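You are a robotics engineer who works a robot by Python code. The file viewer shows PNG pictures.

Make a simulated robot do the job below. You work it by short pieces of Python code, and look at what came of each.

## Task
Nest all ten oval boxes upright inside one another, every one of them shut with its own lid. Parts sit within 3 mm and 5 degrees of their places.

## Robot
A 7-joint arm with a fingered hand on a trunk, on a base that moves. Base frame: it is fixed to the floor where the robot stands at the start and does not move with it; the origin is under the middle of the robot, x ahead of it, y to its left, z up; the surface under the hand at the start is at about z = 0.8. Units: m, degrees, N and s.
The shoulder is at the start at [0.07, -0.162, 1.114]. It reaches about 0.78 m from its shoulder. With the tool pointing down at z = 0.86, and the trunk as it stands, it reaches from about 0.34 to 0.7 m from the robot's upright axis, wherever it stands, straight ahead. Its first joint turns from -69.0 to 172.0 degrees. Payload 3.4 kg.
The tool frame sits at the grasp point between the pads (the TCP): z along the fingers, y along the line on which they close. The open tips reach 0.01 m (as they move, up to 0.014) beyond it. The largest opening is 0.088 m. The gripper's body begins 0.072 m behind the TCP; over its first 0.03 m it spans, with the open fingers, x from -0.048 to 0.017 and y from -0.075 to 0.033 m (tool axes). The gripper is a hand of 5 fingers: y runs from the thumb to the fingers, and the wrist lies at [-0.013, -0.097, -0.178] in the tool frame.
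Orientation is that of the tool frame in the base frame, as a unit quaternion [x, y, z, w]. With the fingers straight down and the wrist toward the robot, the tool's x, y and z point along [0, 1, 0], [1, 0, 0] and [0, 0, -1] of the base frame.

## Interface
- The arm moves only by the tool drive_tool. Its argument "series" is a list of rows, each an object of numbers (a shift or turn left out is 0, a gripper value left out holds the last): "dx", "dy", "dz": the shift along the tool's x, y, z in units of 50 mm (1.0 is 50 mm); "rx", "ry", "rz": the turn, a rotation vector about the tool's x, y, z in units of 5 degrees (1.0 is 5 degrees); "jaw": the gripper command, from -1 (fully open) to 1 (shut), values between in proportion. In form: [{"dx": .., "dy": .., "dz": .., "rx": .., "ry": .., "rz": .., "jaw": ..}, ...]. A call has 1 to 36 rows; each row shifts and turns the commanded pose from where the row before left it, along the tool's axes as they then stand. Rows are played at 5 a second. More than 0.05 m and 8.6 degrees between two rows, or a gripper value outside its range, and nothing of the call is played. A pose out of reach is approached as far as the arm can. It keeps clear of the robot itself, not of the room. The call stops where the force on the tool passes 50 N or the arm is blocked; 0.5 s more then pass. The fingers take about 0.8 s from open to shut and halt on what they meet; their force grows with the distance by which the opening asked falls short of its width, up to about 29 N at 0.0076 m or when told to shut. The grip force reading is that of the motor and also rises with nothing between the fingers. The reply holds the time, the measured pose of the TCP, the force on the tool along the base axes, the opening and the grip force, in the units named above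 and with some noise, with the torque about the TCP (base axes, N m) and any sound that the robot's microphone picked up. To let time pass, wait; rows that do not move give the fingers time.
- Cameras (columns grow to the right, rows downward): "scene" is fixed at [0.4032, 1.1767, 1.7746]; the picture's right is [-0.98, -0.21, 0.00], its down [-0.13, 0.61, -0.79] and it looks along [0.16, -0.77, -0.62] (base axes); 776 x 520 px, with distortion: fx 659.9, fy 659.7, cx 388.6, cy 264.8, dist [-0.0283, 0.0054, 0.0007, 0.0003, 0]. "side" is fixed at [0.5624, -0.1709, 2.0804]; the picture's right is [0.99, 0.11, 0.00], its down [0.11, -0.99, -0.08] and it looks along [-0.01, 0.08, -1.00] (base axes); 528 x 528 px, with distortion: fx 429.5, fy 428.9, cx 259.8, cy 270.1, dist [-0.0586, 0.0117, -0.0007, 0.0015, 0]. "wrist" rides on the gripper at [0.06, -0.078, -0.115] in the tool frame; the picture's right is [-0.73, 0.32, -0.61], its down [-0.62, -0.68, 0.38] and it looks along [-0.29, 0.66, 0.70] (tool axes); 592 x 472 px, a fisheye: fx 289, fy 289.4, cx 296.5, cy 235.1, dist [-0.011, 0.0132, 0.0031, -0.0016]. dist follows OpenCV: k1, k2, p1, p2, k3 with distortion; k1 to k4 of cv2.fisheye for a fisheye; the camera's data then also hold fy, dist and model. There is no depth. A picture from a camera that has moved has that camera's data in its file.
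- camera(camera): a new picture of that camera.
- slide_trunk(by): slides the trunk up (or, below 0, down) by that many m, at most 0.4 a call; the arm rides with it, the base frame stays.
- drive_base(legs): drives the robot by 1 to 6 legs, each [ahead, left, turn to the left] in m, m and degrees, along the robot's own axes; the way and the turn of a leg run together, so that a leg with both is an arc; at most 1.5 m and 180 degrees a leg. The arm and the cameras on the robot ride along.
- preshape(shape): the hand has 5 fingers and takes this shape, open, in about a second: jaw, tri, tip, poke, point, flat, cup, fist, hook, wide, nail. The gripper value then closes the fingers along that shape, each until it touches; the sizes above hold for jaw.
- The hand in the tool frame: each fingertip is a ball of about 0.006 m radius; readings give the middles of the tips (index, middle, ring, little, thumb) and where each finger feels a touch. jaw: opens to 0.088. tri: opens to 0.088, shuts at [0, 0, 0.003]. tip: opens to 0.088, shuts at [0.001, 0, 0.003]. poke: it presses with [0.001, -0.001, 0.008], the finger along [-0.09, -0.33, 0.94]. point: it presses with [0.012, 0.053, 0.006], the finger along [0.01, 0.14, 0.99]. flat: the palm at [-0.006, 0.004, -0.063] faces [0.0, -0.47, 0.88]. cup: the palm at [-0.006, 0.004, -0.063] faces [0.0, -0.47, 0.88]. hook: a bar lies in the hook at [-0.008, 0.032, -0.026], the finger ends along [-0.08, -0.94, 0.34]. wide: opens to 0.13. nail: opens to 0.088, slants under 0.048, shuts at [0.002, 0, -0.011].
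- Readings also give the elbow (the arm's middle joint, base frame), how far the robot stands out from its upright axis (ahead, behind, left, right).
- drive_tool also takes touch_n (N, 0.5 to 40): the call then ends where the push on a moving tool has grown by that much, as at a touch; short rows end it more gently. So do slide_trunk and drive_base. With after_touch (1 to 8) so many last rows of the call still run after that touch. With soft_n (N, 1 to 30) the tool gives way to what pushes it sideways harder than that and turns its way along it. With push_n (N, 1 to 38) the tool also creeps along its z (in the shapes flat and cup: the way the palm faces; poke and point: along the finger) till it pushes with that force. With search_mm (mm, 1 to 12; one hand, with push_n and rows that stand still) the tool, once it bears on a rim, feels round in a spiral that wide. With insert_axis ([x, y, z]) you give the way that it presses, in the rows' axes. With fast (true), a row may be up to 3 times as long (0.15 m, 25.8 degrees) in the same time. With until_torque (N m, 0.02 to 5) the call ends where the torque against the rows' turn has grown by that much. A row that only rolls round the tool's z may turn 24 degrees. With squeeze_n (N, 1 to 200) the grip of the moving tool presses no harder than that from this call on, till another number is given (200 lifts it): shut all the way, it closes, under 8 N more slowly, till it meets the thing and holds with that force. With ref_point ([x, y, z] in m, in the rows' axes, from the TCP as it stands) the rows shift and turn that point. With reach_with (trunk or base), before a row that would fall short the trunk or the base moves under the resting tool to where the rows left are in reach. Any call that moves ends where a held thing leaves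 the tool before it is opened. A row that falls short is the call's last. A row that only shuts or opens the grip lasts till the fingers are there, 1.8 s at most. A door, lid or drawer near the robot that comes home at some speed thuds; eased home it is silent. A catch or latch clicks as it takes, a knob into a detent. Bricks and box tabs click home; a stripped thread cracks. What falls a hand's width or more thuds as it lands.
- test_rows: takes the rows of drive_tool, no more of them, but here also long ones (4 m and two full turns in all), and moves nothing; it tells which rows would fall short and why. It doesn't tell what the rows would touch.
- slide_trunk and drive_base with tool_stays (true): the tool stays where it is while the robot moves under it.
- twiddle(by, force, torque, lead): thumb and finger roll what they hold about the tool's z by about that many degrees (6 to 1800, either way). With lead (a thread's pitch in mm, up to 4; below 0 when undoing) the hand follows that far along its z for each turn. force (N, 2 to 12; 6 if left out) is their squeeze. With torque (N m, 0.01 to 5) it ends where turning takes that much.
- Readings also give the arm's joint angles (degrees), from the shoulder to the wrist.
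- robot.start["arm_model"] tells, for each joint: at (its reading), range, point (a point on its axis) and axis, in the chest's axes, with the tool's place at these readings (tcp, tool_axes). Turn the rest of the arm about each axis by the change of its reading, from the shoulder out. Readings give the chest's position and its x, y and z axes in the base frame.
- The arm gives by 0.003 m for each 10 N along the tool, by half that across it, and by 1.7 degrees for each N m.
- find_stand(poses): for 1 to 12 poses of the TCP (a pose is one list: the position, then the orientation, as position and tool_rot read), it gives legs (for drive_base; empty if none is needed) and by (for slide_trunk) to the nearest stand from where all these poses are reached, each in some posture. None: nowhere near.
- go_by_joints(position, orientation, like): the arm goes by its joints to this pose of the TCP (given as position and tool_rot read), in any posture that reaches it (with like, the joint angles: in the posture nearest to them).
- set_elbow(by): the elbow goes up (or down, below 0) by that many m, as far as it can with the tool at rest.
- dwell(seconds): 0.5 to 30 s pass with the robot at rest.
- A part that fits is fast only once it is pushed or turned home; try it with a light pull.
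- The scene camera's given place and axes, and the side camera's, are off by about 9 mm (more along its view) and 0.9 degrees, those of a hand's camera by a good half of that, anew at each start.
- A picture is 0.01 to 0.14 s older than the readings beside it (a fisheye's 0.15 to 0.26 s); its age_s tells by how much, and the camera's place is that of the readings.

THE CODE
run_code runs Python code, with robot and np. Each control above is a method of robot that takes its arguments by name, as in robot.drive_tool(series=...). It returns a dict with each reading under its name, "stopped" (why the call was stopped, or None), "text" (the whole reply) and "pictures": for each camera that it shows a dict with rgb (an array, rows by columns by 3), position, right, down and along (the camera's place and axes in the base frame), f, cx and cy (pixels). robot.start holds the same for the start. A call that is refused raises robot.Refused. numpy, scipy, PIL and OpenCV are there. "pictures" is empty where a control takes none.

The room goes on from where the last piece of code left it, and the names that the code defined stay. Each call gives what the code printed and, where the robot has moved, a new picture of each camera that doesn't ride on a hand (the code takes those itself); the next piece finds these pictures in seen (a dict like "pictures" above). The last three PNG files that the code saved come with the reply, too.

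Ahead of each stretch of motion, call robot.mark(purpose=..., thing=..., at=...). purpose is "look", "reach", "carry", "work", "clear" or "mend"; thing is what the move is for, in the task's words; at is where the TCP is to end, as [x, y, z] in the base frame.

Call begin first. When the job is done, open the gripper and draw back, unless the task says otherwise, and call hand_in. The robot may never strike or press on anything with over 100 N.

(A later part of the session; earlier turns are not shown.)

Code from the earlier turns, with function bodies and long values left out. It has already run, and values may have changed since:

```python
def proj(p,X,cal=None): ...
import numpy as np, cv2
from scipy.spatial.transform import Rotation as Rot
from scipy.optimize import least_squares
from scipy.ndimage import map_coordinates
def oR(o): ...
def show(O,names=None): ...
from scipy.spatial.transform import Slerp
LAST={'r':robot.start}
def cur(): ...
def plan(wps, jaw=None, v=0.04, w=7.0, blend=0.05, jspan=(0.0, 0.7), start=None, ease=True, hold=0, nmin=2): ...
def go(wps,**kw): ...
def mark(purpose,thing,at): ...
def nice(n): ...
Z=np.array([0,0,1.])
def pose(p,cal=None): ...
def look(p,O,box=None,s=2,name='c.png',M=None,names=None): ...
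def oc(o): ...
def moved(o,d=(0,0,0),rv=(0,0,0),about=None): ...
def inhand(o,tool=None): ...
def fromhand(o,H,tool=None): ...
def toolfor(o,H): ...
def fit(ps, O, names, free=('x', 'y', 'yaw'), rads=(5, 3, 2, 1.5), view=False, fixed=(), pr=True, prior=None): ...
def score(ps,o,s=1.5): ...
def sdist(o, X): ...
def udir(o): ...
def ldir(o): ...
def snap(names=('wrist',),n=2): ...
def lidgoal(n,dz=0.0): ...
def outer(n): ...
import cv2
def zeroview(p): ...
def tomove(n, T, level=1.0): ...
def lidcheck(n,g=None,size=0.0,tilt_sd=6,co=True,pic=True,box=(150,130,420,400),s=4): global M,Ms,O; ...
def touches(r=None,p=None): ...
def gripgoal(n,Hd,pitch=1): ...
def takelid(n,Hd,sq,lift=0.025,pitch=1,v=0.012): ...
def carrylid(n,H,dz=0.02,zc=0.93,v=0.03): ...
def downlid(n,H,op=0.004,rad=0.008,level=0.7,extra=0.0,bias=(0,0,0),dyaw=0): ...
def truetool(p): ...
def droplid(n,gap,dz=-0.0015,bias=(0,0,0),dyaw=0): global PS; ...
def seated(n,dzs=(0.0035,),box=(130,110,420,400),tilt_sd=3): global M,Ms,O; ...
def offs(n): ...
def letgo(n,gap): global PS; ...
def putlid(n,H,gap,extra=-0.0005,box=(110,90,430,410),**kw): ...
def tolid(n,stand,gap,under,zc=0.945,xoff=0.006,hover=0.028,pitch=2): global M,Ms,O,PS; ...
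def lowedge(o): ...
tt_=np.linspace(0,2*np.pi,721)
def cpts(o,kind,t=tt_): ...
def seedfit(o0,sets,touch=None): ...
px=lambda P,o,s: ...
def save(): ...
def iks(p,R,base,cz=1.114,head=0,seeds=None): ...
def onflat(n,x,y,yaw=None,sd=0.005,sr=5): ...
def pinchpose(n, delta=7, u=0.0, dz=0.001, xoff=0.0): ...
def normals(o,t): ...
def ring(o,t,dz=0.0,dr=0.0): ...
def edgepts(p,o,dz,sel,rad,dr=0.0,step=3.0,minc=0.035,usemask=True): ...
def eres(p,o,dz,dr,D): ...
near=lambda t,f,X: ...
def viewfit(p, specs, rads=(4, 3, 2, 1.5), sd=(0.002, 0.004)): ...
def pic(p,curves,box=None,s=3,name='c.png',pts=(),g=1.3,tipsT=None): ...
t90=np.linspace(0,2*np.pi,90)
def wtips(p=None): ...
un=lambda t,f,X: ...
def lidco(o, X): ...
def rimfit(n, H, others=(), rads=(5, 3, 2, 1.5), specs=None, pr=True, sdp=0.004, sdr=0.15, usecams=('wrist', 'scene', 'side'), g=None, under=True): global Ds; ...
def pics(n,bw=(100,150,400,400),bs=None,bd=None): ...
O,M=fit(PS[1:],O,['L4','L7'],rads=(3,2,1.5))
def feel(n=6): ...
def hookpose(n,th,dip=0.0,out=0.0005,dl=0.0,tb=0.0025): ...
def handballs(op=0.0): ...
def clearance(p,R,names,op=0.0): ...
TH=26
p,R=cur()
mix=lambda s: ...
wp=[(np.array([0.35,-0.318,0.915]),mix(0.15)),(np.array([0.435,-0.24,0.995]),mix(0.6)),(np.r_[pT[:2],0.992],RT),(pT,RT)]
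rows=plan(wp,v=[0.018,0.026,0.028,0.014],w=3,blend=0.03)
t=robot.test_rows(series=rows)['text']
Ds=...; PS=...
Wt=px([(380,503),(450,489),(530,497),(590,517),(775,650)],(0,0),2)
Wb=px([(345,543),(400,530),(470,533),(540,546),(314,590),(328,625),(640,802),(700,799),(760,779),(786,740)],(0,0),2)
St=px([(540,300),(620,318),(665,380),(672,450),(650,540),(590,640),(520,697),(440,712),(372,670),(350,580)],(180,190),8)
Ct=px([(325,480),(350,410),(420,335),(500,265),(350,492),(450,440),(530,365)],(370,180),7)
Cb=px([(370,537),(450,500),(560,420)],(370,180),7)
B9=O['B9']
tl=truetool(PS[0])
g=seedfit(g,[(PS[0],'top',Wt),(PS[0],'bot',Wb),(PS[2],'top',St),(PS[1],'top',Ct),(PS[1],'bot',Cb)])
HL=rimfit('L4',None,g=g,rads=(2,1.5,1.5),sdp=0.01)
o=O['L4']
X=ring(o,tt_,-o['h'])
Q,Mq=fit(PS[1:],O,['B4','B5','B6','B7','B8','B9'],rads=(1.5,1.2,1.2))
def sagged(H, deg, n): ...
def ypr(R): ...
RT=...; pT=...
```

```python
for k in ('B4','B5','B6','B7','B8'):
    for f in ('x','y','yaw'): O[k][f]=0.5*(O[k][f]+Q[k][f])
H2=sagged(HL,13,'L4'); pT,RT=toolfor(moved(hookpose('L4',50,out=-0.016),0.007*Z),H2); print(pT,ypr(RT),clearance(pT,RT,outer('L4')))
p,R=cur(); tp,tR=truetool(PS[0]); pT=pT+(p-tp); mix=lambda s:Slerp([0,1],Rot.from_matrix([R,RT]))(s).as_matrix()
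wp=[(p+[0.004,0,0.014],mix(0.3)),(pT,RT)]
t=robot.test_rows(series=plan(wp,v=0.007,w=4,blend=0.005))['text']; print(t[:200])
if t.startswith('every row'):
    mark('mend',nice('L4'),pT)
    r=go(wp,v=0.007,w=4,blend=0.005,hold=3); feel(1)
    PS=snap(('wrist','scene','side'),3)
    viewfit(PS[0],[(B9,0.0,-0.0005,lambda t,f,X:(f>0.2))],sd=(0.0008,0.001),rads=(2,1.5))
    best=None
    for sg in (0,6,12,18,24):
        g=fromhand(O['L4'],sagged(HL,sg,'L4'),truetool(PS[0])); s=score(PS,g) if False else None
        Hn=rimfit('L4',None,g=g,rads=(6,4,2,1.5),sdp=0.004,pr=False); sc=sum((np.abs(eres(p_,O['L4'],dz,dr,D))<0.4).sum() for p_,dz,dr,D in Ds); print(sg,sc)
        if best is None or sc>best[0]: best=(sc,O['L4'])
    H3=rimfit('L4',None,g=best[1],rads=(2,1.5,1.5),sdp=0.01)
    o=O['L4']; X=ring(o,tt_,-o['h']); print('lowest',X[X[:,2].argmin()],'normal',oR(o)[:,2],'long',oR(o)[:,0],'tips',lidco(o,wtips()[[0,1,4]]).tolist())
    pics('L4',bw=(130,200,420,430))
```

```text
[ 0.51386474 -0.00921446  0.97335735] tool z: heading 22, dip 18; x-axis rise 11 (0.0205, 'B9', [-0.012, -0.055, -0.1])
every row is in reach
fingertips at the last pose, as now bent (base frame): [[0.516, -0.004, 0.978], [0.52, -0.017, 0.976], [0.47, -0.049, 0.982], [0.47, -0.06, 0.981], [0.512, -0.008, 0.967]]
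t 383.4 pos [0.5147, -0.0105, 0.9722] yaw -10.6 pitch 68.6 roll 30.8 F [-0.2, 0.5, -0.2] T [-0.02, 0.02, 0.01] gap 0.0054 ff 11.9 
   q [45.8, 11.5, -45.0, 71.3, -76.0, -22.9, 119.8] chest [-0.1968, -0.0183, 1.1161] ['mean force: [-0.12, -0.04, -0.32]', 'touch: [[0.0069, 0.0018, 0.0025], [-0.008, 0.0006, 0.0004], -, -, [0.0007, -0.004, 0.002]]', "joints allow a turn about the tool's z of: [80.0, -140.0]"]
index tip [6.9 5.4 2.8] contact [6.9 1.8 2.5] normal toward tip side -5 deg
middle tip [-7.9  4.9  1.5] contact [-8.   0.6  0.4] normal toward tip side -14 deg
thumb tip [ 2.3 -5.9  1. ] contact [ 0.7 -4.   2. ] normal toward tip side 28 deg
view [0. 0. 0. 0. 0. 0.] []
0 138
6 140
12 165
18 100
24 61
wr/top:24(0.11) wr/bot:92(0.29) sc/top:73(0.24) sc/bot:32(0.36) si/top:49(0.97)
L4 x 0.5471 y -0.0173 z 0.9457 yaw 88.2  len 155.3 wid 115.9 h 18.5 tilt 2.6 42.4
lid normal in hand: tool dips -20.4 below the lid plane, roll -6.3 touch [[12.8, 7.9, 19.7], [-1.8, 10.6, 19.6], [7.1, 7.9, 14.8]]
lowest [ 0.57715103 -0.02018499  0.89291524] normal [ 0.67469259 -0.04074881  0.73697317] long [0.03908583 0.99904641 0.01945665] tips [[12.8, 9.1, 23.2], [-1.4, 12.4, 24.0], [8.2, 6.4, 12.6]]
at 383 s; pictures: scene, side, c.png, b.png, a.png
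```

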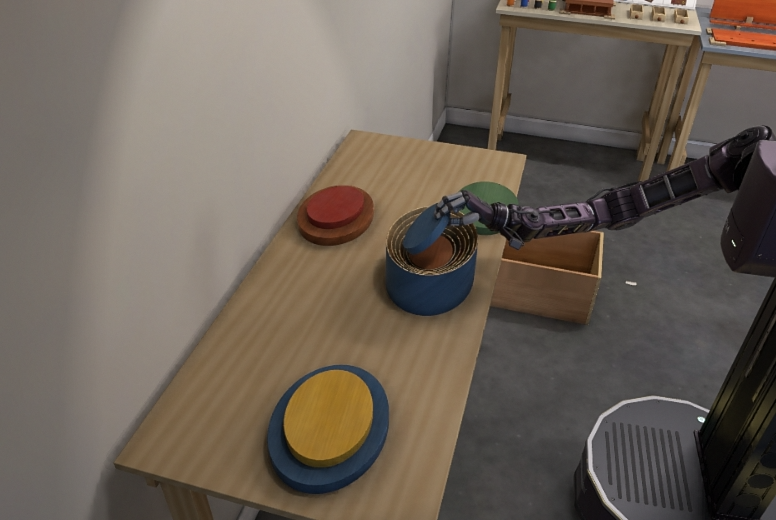

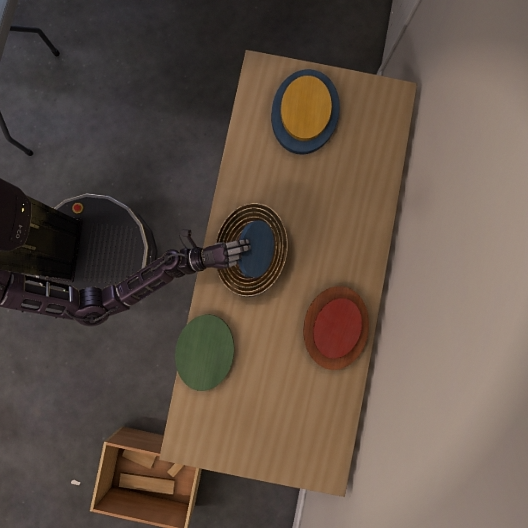

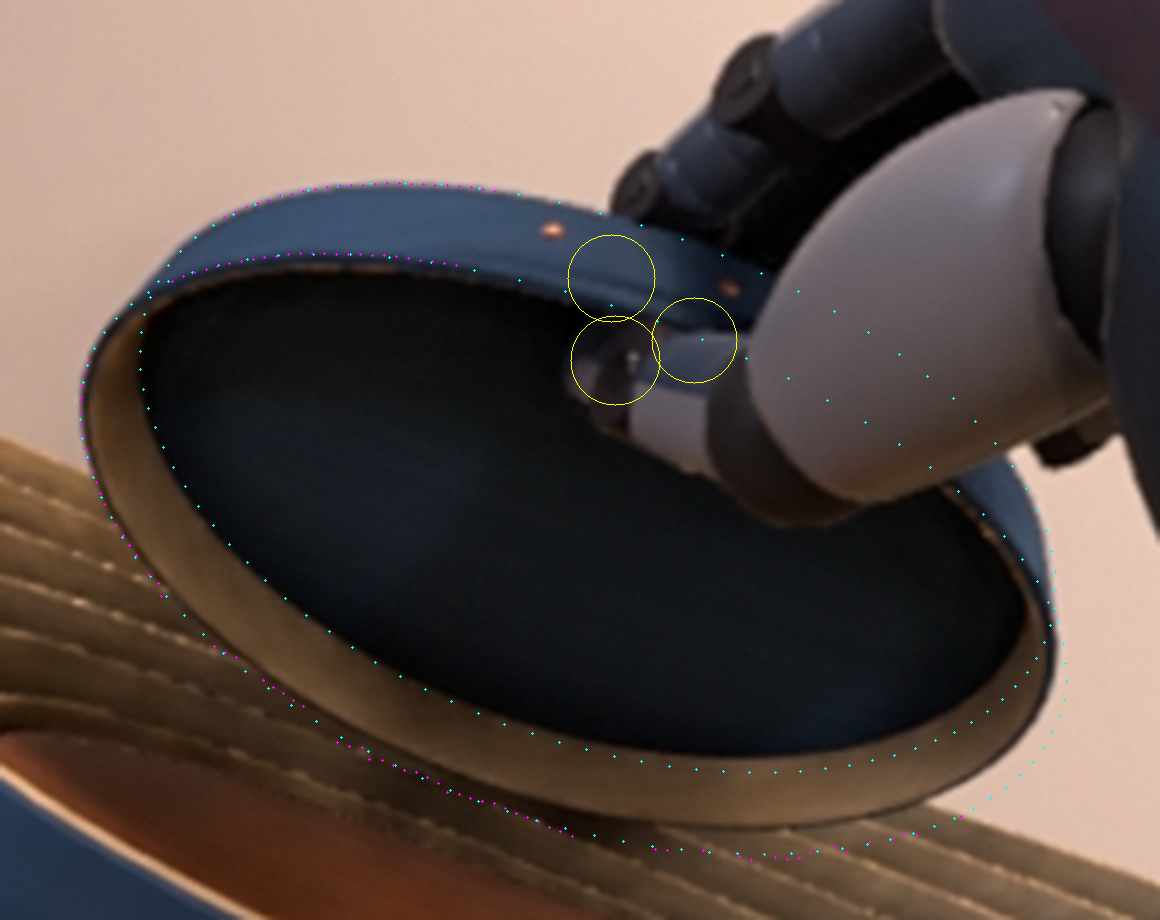

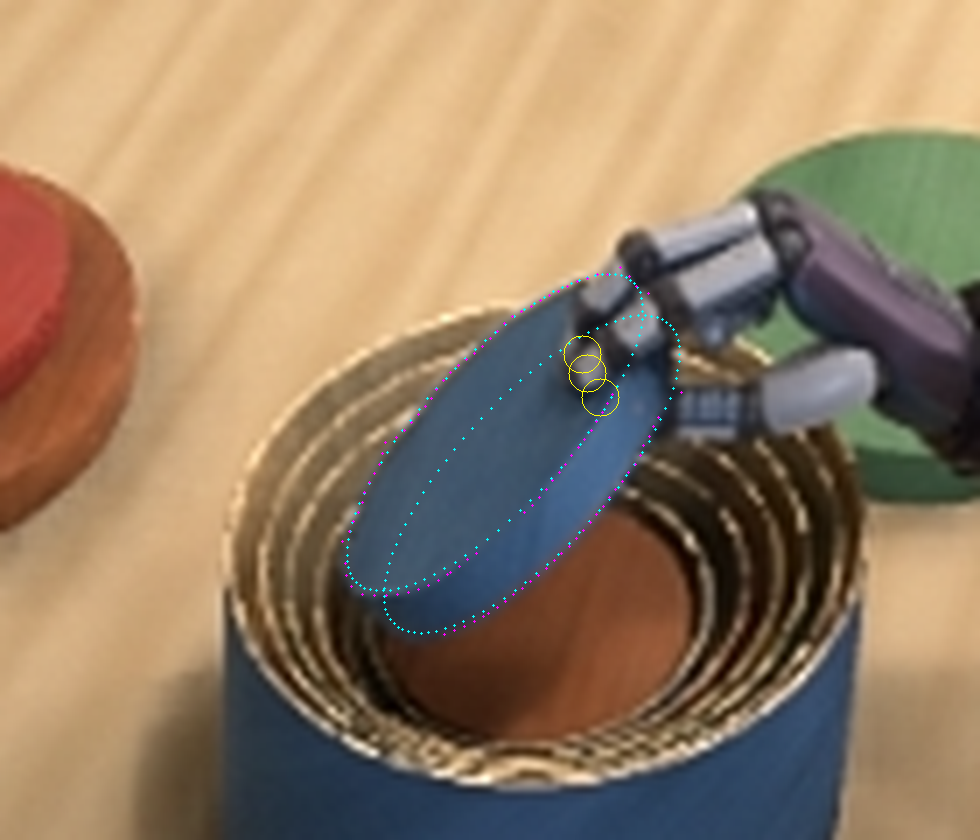

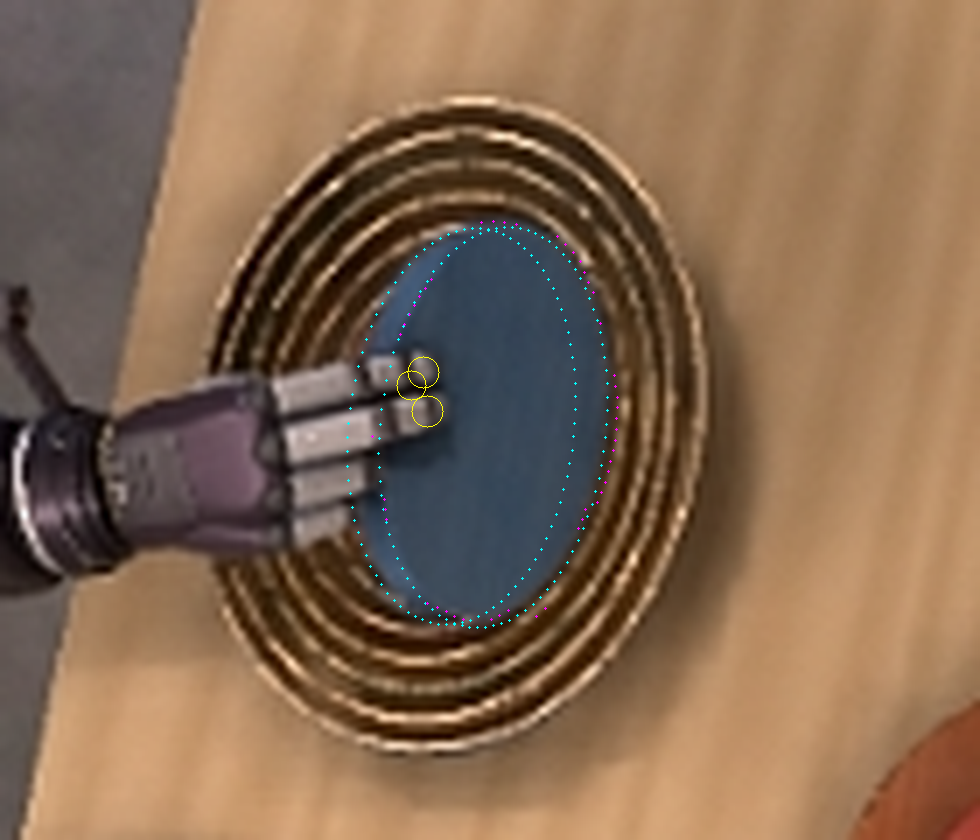

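```python
def hullmask(p,o,grow=3):
    uv=proj(p,np.r_[ring(o,t90),ring(o,t90,-o['h'])]); m=np.zeros(p['rgb'].shape[:2],'uint8')
    cv2.fillConvexPoly(m,cv2.convexHull(uv.round().astype('int32')),1); return cv2.dilate(m,np.ones((2*grow+1,)*2,'uint8'))>0
def nestview(n,o,sd=(0.001,0.0015)):
    # wrist view from the largest box's outline and the rims that the lid leaves free
    p=PS[0]; keep=p['mask']; p['mask']=keep|hullmask(p,o); B=O['B9']; c=pose(p)[0]
    sp=[(B,0.0,0.0,lambda t,f,X:(f<-0.1)),(B,-B['h'],0.0,lambda t,f,X:f>0.15)] if c[2]>B['z']+0.008 else [(B,0.0,0.0,lambda t,f,X:f>0.2)]
    if c[2]>B['z']+0.008: sp.append((B,0.0,0.0,lambda t,f,X:f>0.3))
    try: viewfit(p,sp,sd=sd,rads=(1.5,1.5))
    finally: p['mask']=keep
def rimfit(n,H,rads=(5,3,2,1.5),pr=True,sdp=0.004,sdr=0.15,g=None,inner=True,farbot=True,plate=0.004,tb=0.0025,usecams=('wrist','scene','side')):
    global Ds
    p0=PS[0]; tl=truetool(p0); o0=g or fromhand(O[n],H,tl); piv=tl[0]; x=np.zeros(6); mk=lambda x:moved(o0,d=x[:3],rv=x[3:],about=piv)
    far_=lambda X:np.linalg.norm(X-piv,axis=1)>0.024
    for i,rad in enumerate(rads):
        o=mk(x); S=[]
        for p in PS:
            if p['name'] not in usecams: continue
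            c=pose(p)[0]; up_=(c-oc(o))@oR(o)[:,2]; rd=rad if p['name']=='wrist' else min(rad,2.0)
            def seen(X):  # not behind the largest box's near wall
                B=O['B9']; s=np.linspace(0.05,0.95,25)[:,None,None]; P=c+s*(X-c); d=sdist(B,P.reshape(-1,3))[0].reshape(P.shape[:2])
                return ~((np.abs(d+0.001)<0.007)&(P[...,2]<B['z']+0.003)).any(0)
            if p['name']=='wrist':
                sp=[(0,0,(lambda t,f,X:(f>0.15)&far_(X)) if up_<0.01 else (lambda t,f,X:far_(X))),(-o['h'],0,lambda t,f,X:(f>0.1)&far_(X)&seen(X))]
                if up_<-o['h']-0.015:
                    if inner: sp.append((-plate,-tb,lambda t,f,X:(f<-0.35)&seen(X)))
                    if farbot and rad<=2: sp.append((-o['h'],-tb*0.5,lambda t,f,X:(f<-0.3)&seen(X)))
            else: sp=[(0,0,lambda t,f,X:far_(X))]+[(-o['h'],0,lambda t,f,X:(f>0.4)&far_(X))]
            for dz,dr,sel in sp:
                D=edgepts(p,o,dz,sel,rd,dr,step=3 if p['name']=='wrist' else 1.5,minc=0.06)
                if len(D): S.append((p,dz,dr,D))
        f=lambda x:np.concatenate([eres(p,mk(x),dz,dr,D)/(0.35 if dr==0 else 0.7) for p,dz,dr,D in S]+[x[:3]/sdp,x[3:]/sdr])
        x=least_squares(f,x,loss='cauchy',x_scale=[.001]*3+[.02]*3).x
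    o=mk(x); O[n]=o; Hn=inhand(o,tl); Ds=S
    if pr:
        print(' '.join('%s/%.0f:%d(%.2f)'%(p['name'][:2],dz*1000,len(D),np.median(np.abs(eres(p,o,dz,dr,D)))) for p,dz,dr,D in S)); v=Hn[1][:,2]
        print('tool dips %.1f below the lid plane, roll %.1f'%(np.degrees(np.arcsin(-v[2])),np.degrees(np.arcsin(v[0]))),'tips',lidco(o,wtips()[[0,1,4]]).tolist()); hookrel(n)
    return Hn
def hookrel(n,tb=0.0025):
    o=O[n]; b=O['B'+n[1]]; ud,ld=udir(b),ldir(b); Rm=oR(o); nz=Rm[:,2]; s=np.sign(Rm[:,1]@ud)
    c=oc(o)+Rm@np.array([0,s*(o['b']-tb),-o['h']]); D=Rot.from_rotvec(np.cross(nz,Z)/max(np.linalg.norm(np.cross(nz,Z)),1e-9)*np.arccos(min(nz[2],1))).as_matrix(); lx=D@Rm[:,0]*np.sign(Rm[:,0]@ld)
    cc=oc(o)-nz*o['h']-oc(b)
    print('%s: tilt far %.1f, side %.1f; yaw to box %.1f; far inner corner: out %.1f, up %.1f, along %.1f; centre along %.1f'%(n,np.degrees(np.arctan2(nz@ud,nz[2])),np.degrees(np.arcsin(nz@ld)),np.degrees(np.arctan2(-lx@ud,lx@ld)),((c-oc(b))@ud-b['b'])*1000,(c[2]-b['z'])*1000,(c-oc(b))@ld*1000,cc@ld*1000))
g=fromhand(O['L4'],sagged(HL,3,'L4'),truetool(PS[0])); nestview('L4',g)
HL2=rimfit('L4',None,g=g,rads=(6,4,3,2,1.5)); pics('L4',bw=(130,200,420,430))
```

```text
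view [-1.3 -0.6 -3.6 -3.  -0.9  0.5] [(40, 0.09)]
wr/0:25(0.09) wr/-18:26(0.10) wr/-4:84(0.14) wr/-18:78(0.31) sc/0:72(0.25) sc/-18:32(0.06) si/0:65(0.64) si/-18:15(0.26)
tool dips -20.0 below the lid plane, roll -5.7 tips [[7.8, 6.4, 19.7], [-6.1, 9.7, 20.3], [3.6, 3.7, 9.0]]
L4: tilt far 42.0, side 2.4; yaw to box 1.3; far inner corner: out -4.8, up 13.5, along 0.4; centre along -0.0
at 383 s; pictures: c.png, b.png, a.png
```

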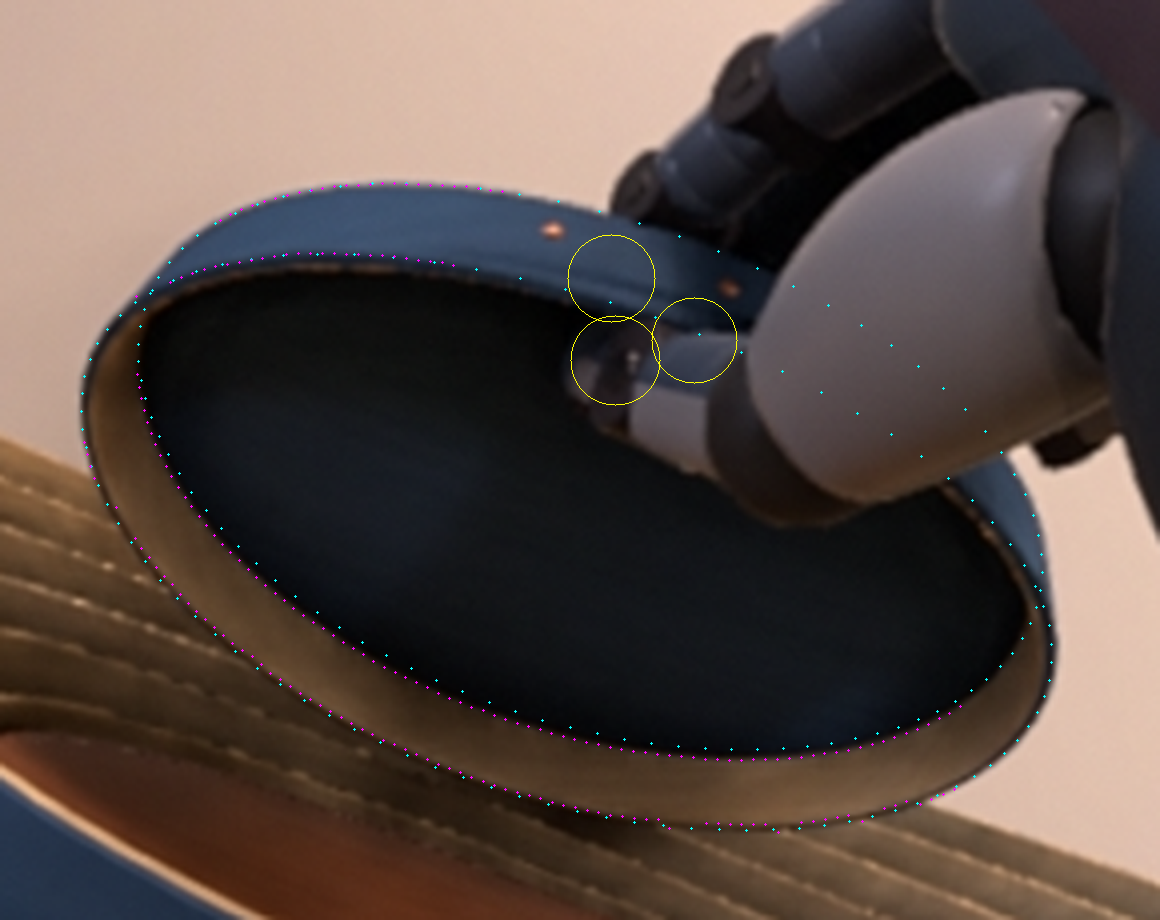

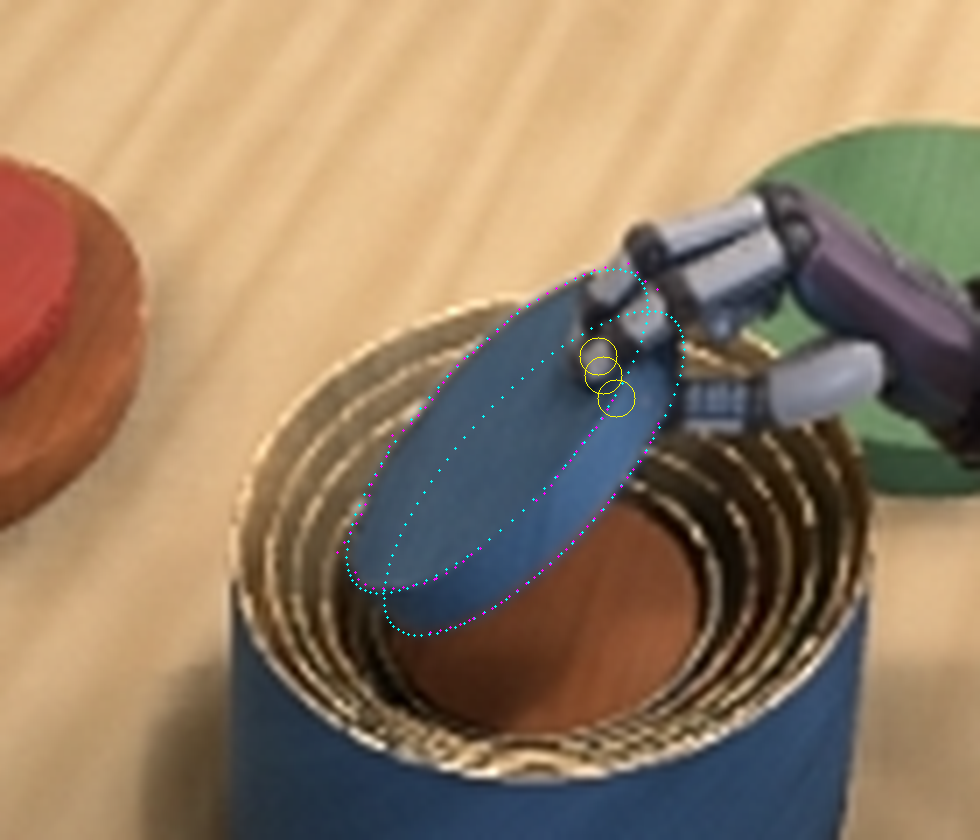

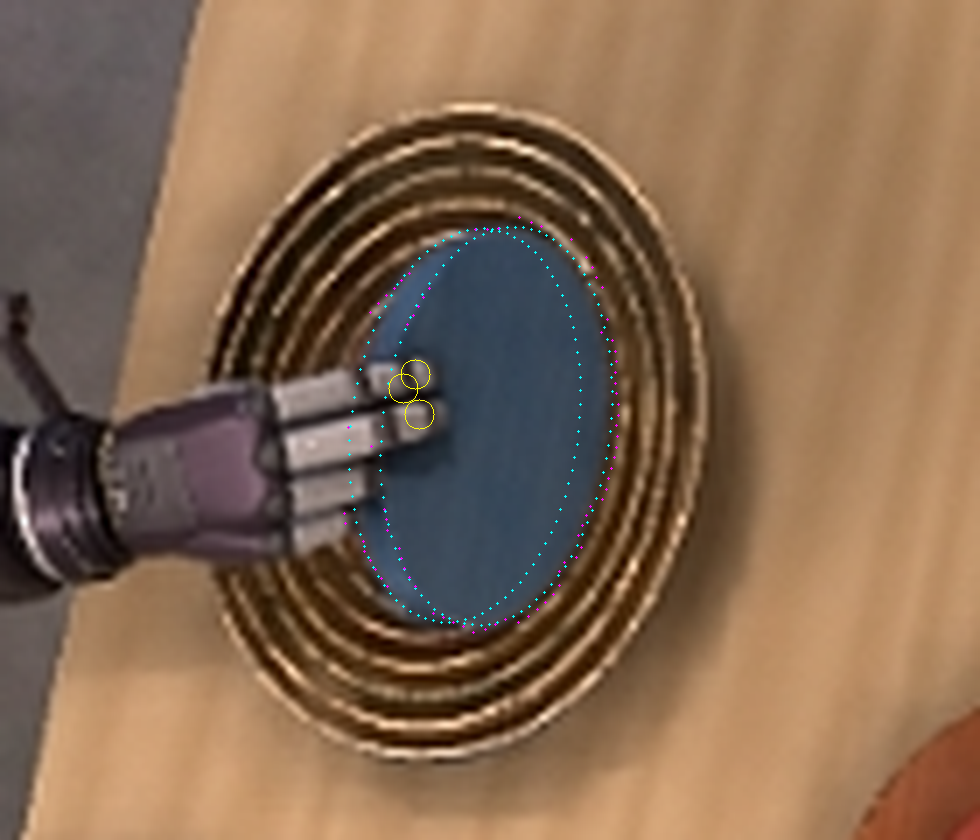

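```python
HL=HL2
def moveheld(n,T):
    o=O[n]; p,R=cur(); Ro,RT=oR(o),oR(T)
    if (Ro[:,0]@RT[:,0])<0: RT=RT@np.diag([-1,-1,1])
    D=RT@Ro.T; tp=truetool(PS[0])[0]
    return oc(T)+D@(tp-oc(o))+(p-tp),D@R
for th in (38,40,42):
    pT,RT=moveheld('L4',hookpose('L4',th,dip=-0.0018,out=-0.0008)); print(th,pT,ypr(RT),clearance(pT,RT,outer('L4')))
pT,RT=moveheld('L4',hookpose('L4',40,dip=-0.0018,out=-0.0008))
mark('carry',nice('L4'),pT)
r=go([(pT,RT)],v=0.004,w=2,hold=3); feel(1)
def nestview(n,o,sd=(0.0007,0.001)):
    global O,M
    p=PS[0]; keep=p['mask']; p['mask']=keep|hullmask(p,o); fx=outer(n) or ['B9']
    try: Q,M=fit([p],{m:O[m] for m in fx},[],view=True,fixed=fx,rads=(1.5,1.2),pr=False)
    except Exception as e: print('view not fitted',e)
    p['mask']=keep; print('view',np.round(p.get('d',np.zeros(6))*1000,1),[len(m[3]) for m in M])
def again(n,H,rads=(4,3,2,1.5),bw=(130,200,420,430),**kw):
    global PS
    PS=snap(('wrist','scene','side'),3); g=fromhand(O[n],H,truetool(PS[0])); nestview(n,g)
    Hn=rimfit(n,H,rads=rads,**kw); pics(n,bw=bw); return Hn
HL=again('L4',HL)
```

```text
38 [ 0.51342045 -0.01063939  0.95576484] tool z: heading 20, dip 14; x-axis rise 11 (0.0005, 'B9', [-0.01, -0.05, -0.095])
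40 [ 0.51599294 -0.01093125  0.95816296] tool z: heading 20, dip 16; x-axis rise 11 (0.0033, 'B9', [-0.012, -0.055, -0.1])
42 [ 0.51864701 -0.01123236  0.96046926] tool z: heading 21, dip 18; x-axis rise 12 (0.0065, 'B9', [-0.012, -0.055, -0.1])
t 385.1 pos [0.5145, -0.0108, 0.9592] yaw -16.9 pitch 70.5 roll 35.6 F [-0.8, 0.0, 0.7] T [0.01, 0.03, 0.0] gap 0.0059 ff 12.2 
   q [45.4, 10.3, -46.9, 67.1, -88.3, -27.5, 132.3] chest [-0.1969, -0.0181, 1.1161] ['mean force: [-0.02, 0.2, -0.07]', 'touch: [[0.0066, 0.002, 0.0017], [-0.0079, 0.0015, 0.0008], -, -, [0.0005, -0.0031, 0.0018]]', "joints allow a turn about the tool's z of: [70.0, -150.0]"]
index tip [6.9 5.4 2.8] contact [6.6 2.  1.7] normal toward tip side -18 deg
middle tip [-7.9  4.9  1.5] contact [-7.9  1.5  0.8] normal toward tip side -12 deg
thumb tip [ 1.1 -6.5 -0.7] contact [ 0.5 -3.1  1.8] normal toward tip side 36 deg
view [0.  0.  0.2 0.2 0.2 0.2] [7, 8, 7]
wr/0:27(0.46) wr/-18:27(0.25) wr/-4:85(0.14) wr/-18:35(0.90) sc/0:68(0.72) sc/-18:32(0.18) si/0:50(1.11) si/-18:18(0.52)
tool dips -20.3 below the lid plane, roll -4.1 tips [[9.6, 9.0, 21.7], [-4.4, 12.3, 21.8], [3.9, 5.5, 9.8]]
L4: tilt far 39.3, side 1.6; yaw to box 1.8; far inner corner: out -1.1, up 4.4, along -0.4; centre along -1.6
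at 385 s; pictures: scene, side, c.png, b.png, a.png
```

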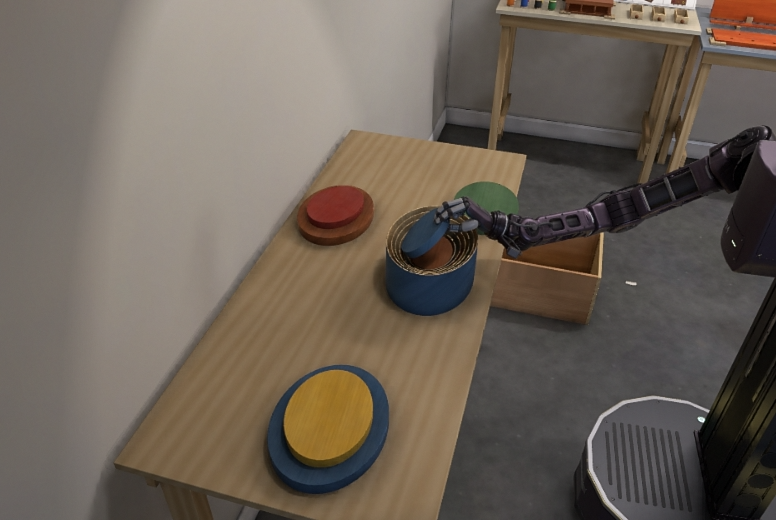

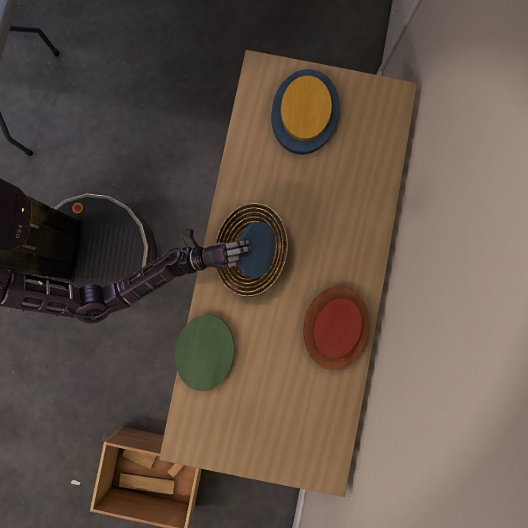

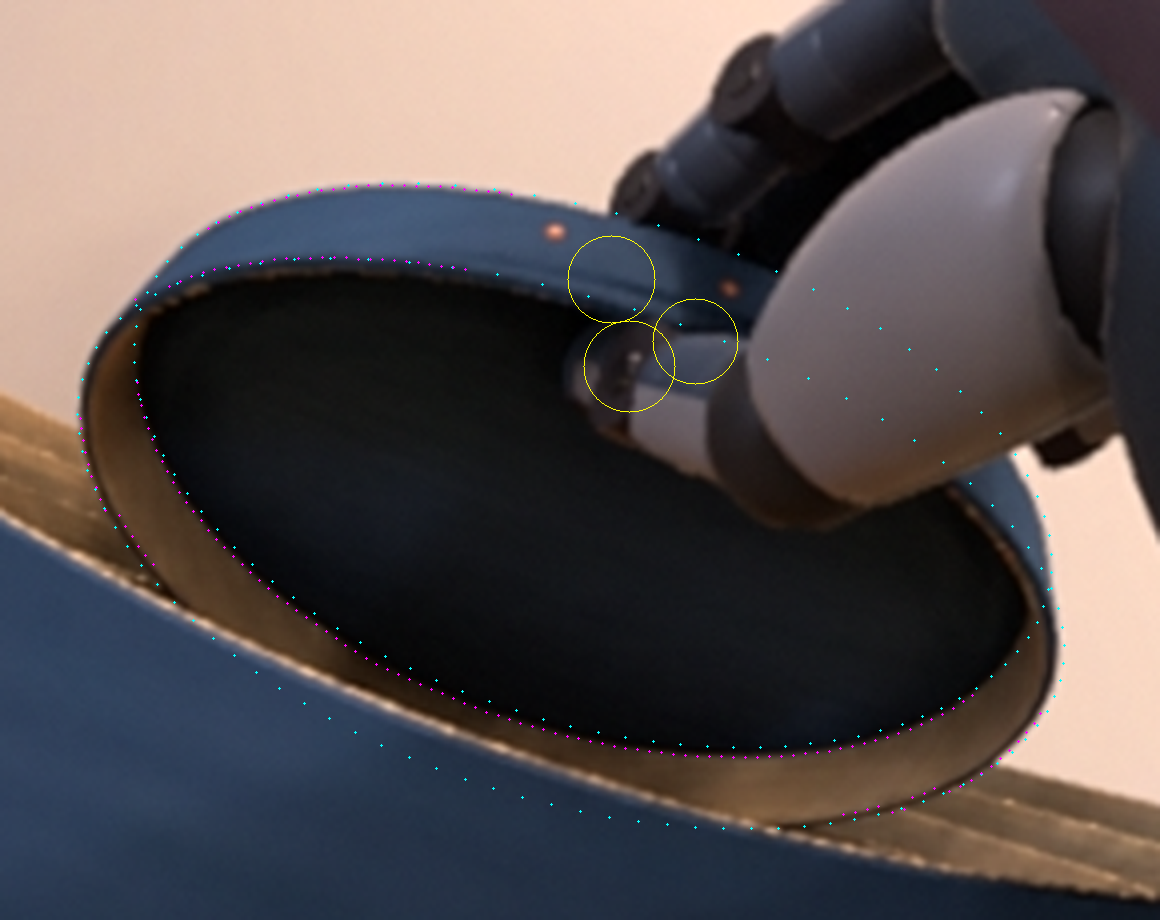

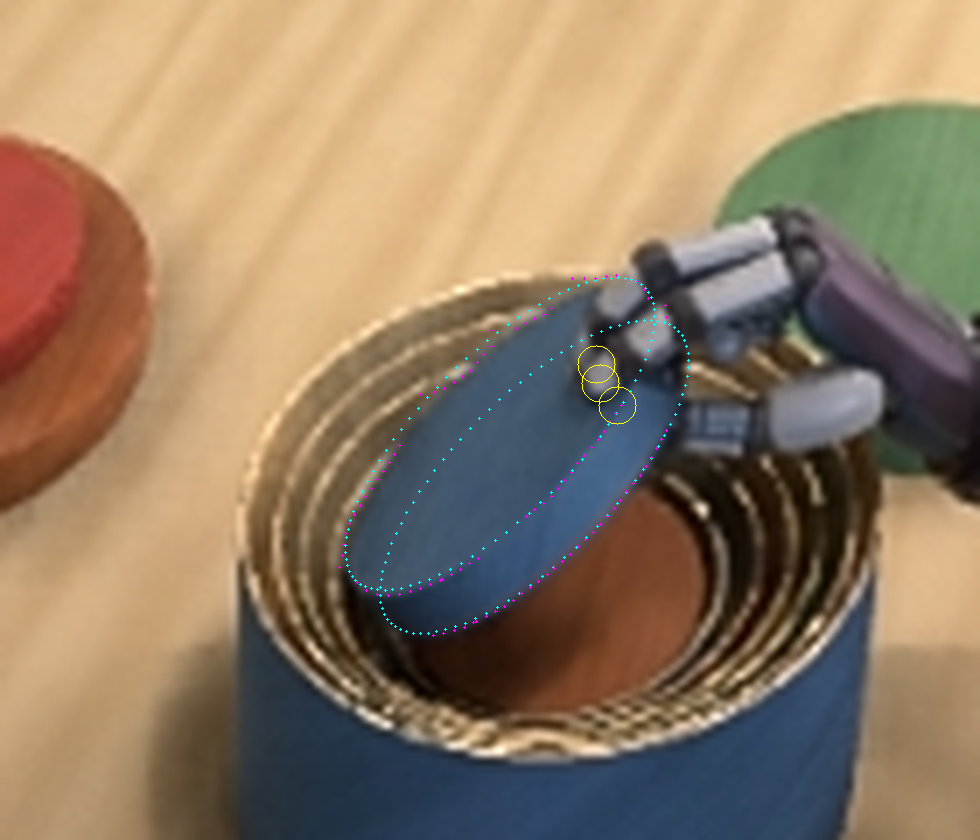

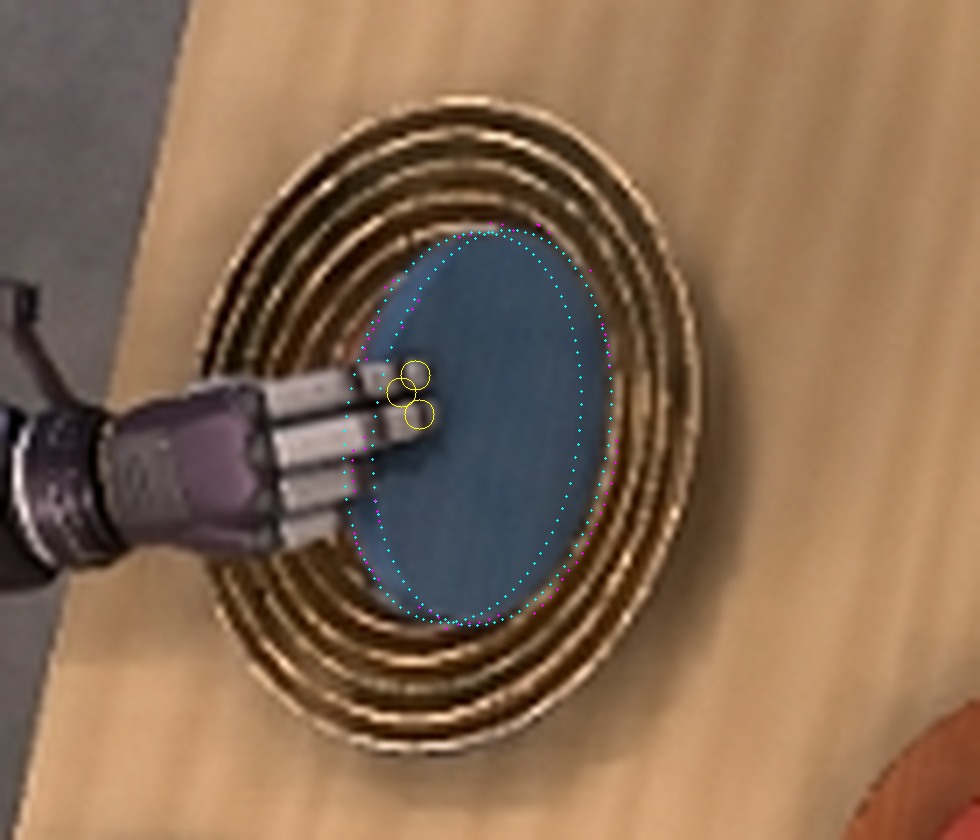

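```python
def alpha(p,o):
    # share of the lid's colour, blind to the brightness of the bare wood around it
    lin=(p['rgb']/255.0)**1.0; hm=hullmask(p,o,0); core=cv2.erode(hm.astype('uint8'),np.ones((7,7),'uint8'))>0; ringm=hullmask(p,o,9)&~hullmask(p,o,3)
    c=np.median(lin[core],0); w_=lin[ringm]; u=w_/np.linalg.norm(w_,axis=1)[:,None]; bg=np.median(u,0); bg/=np.linalg.norm(bg)
    w=c-bg*(c@bg); return lin@w/(w@c)
def silpts(p,o,rad,A,step=1.5,avoid=None):
    P=np.r_[ring(o,tt_[:-1:2]),ring(o,tt_[:-1:2],-o['h'])]; uv=proj(p,P); idx=cv2.convexHull(uv.astype('float32'),returnPoints=False)[:,0]; out={0:[],1:[]}; cen=uv.mean(0); last=None
    for i in sorted(idx):
        if last is not None and np.linalg.norm(uv[i]-last)<step: continue
        last=uv[i]; k=i//360; t=tt_[:-1:2][i%360]; T=proj(p,ring(o,np.array([t+1e-3]),-o['h']*k))[0]-uv[i]; T/=np.linalg.norm(T); N=np.array([T[1],-T[0]]); N*=np.sign(N@(uv[i]-cen))
        if avoid is not None and avoid[int(round(uv[i,1])),int(round(uv[i,0]))]: continue
        off=np.arange(-rad-1.5,rad+1.51,0.25); a=np.mean([map_coordinates(A,(uv[i]+off[:,None]*N+s*T)[:,::-1].T,order=1) for s in (-1,0,1)],0)
        hi,lo=a[:4].mean(),a[-4:].mean()
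        if hi-lo<0.35 or lo>0.4: continue
        out[k].append((t,*(uv[i]+(off[0]+np.clip((a-lo)/(hi-lo),0,1).sum()*0.25-0.125)*N),*N))
    return [(p,-o['h']*k,0,np.array(D)) for k,D in out.items() if len(D)]
def handhull(p):
    tp,tR=truetool(PS[0]); T=np.array(LAST['r']['fingertips']); m=np.zeros(p['rgb'].shape[:2],'uint8')
    P=np.r_[T[[0,1]]+[0,0,0.006],[[0.02,0.04,-0.03],[-0.05,0.04,-0.04],[0.02,0.035,-0.1],[-0.05,0.035,-0.1],[-0.05,-0.02,-0.06],[0.012,-0.04,-0.035],[0.02,-0.06,-0.1],[-0.04,-0.06,-0.1]]]
    cv2.fillConvexPoly(m,cv2.convexHull(proj(p,tp+P@tR.T).round().astype('int32')),1); return cv2.dilate(m,np.ones((7,7),'uint8'))>0
def fixfit(n,o0,rads=(2.5,2,1.5),wrist=True,pr=True,sdw=0.0015):
    # world pose from the fixed cameras' colour outlines; the wrist view joins in with a free small shift
    global Ds
    piv=oc(o0); x=np.zeros(9); mk=lambda x:moved(o0,d=x[:3],rv=x[3:6],about=piv); pw=PS[0]; tpw=truetool(pw)[0]
    for rad in rads:
        o=mk(x); S=[]
        for p in PS[1:]: S+=silpts(p,o,rad,alpha(p,o),avoid=handhull(p))
        W=[]
        if wrist:
            ow=moved(o,d=x[6:]); c=pose(pw)[0]; far_=lambda X:np.linalg.norm(X-tpw,axis=1)>0.024; up_=(c-oc(o))@oR(o)[:,2]
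            def seen(X):
                B=O['B9']; s=np.linspace(0.05,0.95,25)[:,None,None]; P=c+s*(X-c); d=sdist(B,P.reshape(-1,3))[0].reshape(P.shape[:2])
                return ~((np.abs(d+0.001)<0.007)&(P[...,2]<B['z']+0.003)).any(0)
            sp=[(0,0,lambda t,f,X:((f>0.15)|(up_>0.01))&far_(X)),(-o['h'],0,lambda t,f,X:(f>0.1)&far_(X)&seen(X))]
            if up_<-o['h']-0.015: sp+=[(-PLATE,-0.0025,lambda t,f,X:(f<-0.35)&seen(X))]
            for dz,dr,sel in sp:
                D=edgepts(pw,ow,dz,sel,rad+1,dr,step=3,minc=0.06)
                if len(D): W.append((pw,dz,dr,D))
        f=lambda x:np.concatenate([eres(p,mk(x),dz,dr,D)/0.3 for p,dz,dr,D in S]+[eres(p,moved(mk(x),d=x[6:]),dz,dr,D)/(0.4 if dr==0 else 1.0) for p,dz,dr,D in W]+[x[:3]/0.01,x[3:6]/0.2,x[6:]/sdw])
        x=least_squares(f,x,loss='cauchy',x_scale=[.001]*3+[.02]*3+[.001]*3).x
    o=mk(x); O[n]=o; Ds=S+W
    if pr:
        print(' '.join('%s/%.0f:%d(%.2f)'%(p['name'][:2],dz*1000,len(D),np.median(np.abs(eres(p,moved(o,d=x[6:]) if p is pw else o,dz,dr,D)))) for p,dz,dr,D in Ds),'wrist shift',np.round(x[6:]*1000,1)); hookrel(n)
    return inhand(moved(o,d=x[6:]),truetool(pw))
PLATE=0.0045
_=fixfit('L4',O['L4'],wrist=False); HL=fixfit('L4',O['L4']); pics('L4',bw=(130,200,420,430))
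```

```text
sc/-0:33(0.17) sc/-18:30(0.03) si/-0:44(0.30) si/-18:20(0.40) wrist shift [0. 0. 0.]
L4: tilt far 40.1, side 1.0; yaw to box 3.3; far inner corner: out -1.7, up 1.3, along 1.9; centre along -1.0
sc/-0:32(0.22) sc/-18:29(0.06) si/-0:43(0.30) si/-18:20(0.34) wr/0:25(0.08) wr/-18:27(0.15) wr/-4:85(0.12) wrist shift [3.2 0.5 2.7]
L4: tilt far 39.5, side 0.9; yaw to box 1.4; far inner corner: out -1.4, up 1.7, along -0.3; centre along -1.4
at 385 s; pictures: c.png, b.png, a.png
```

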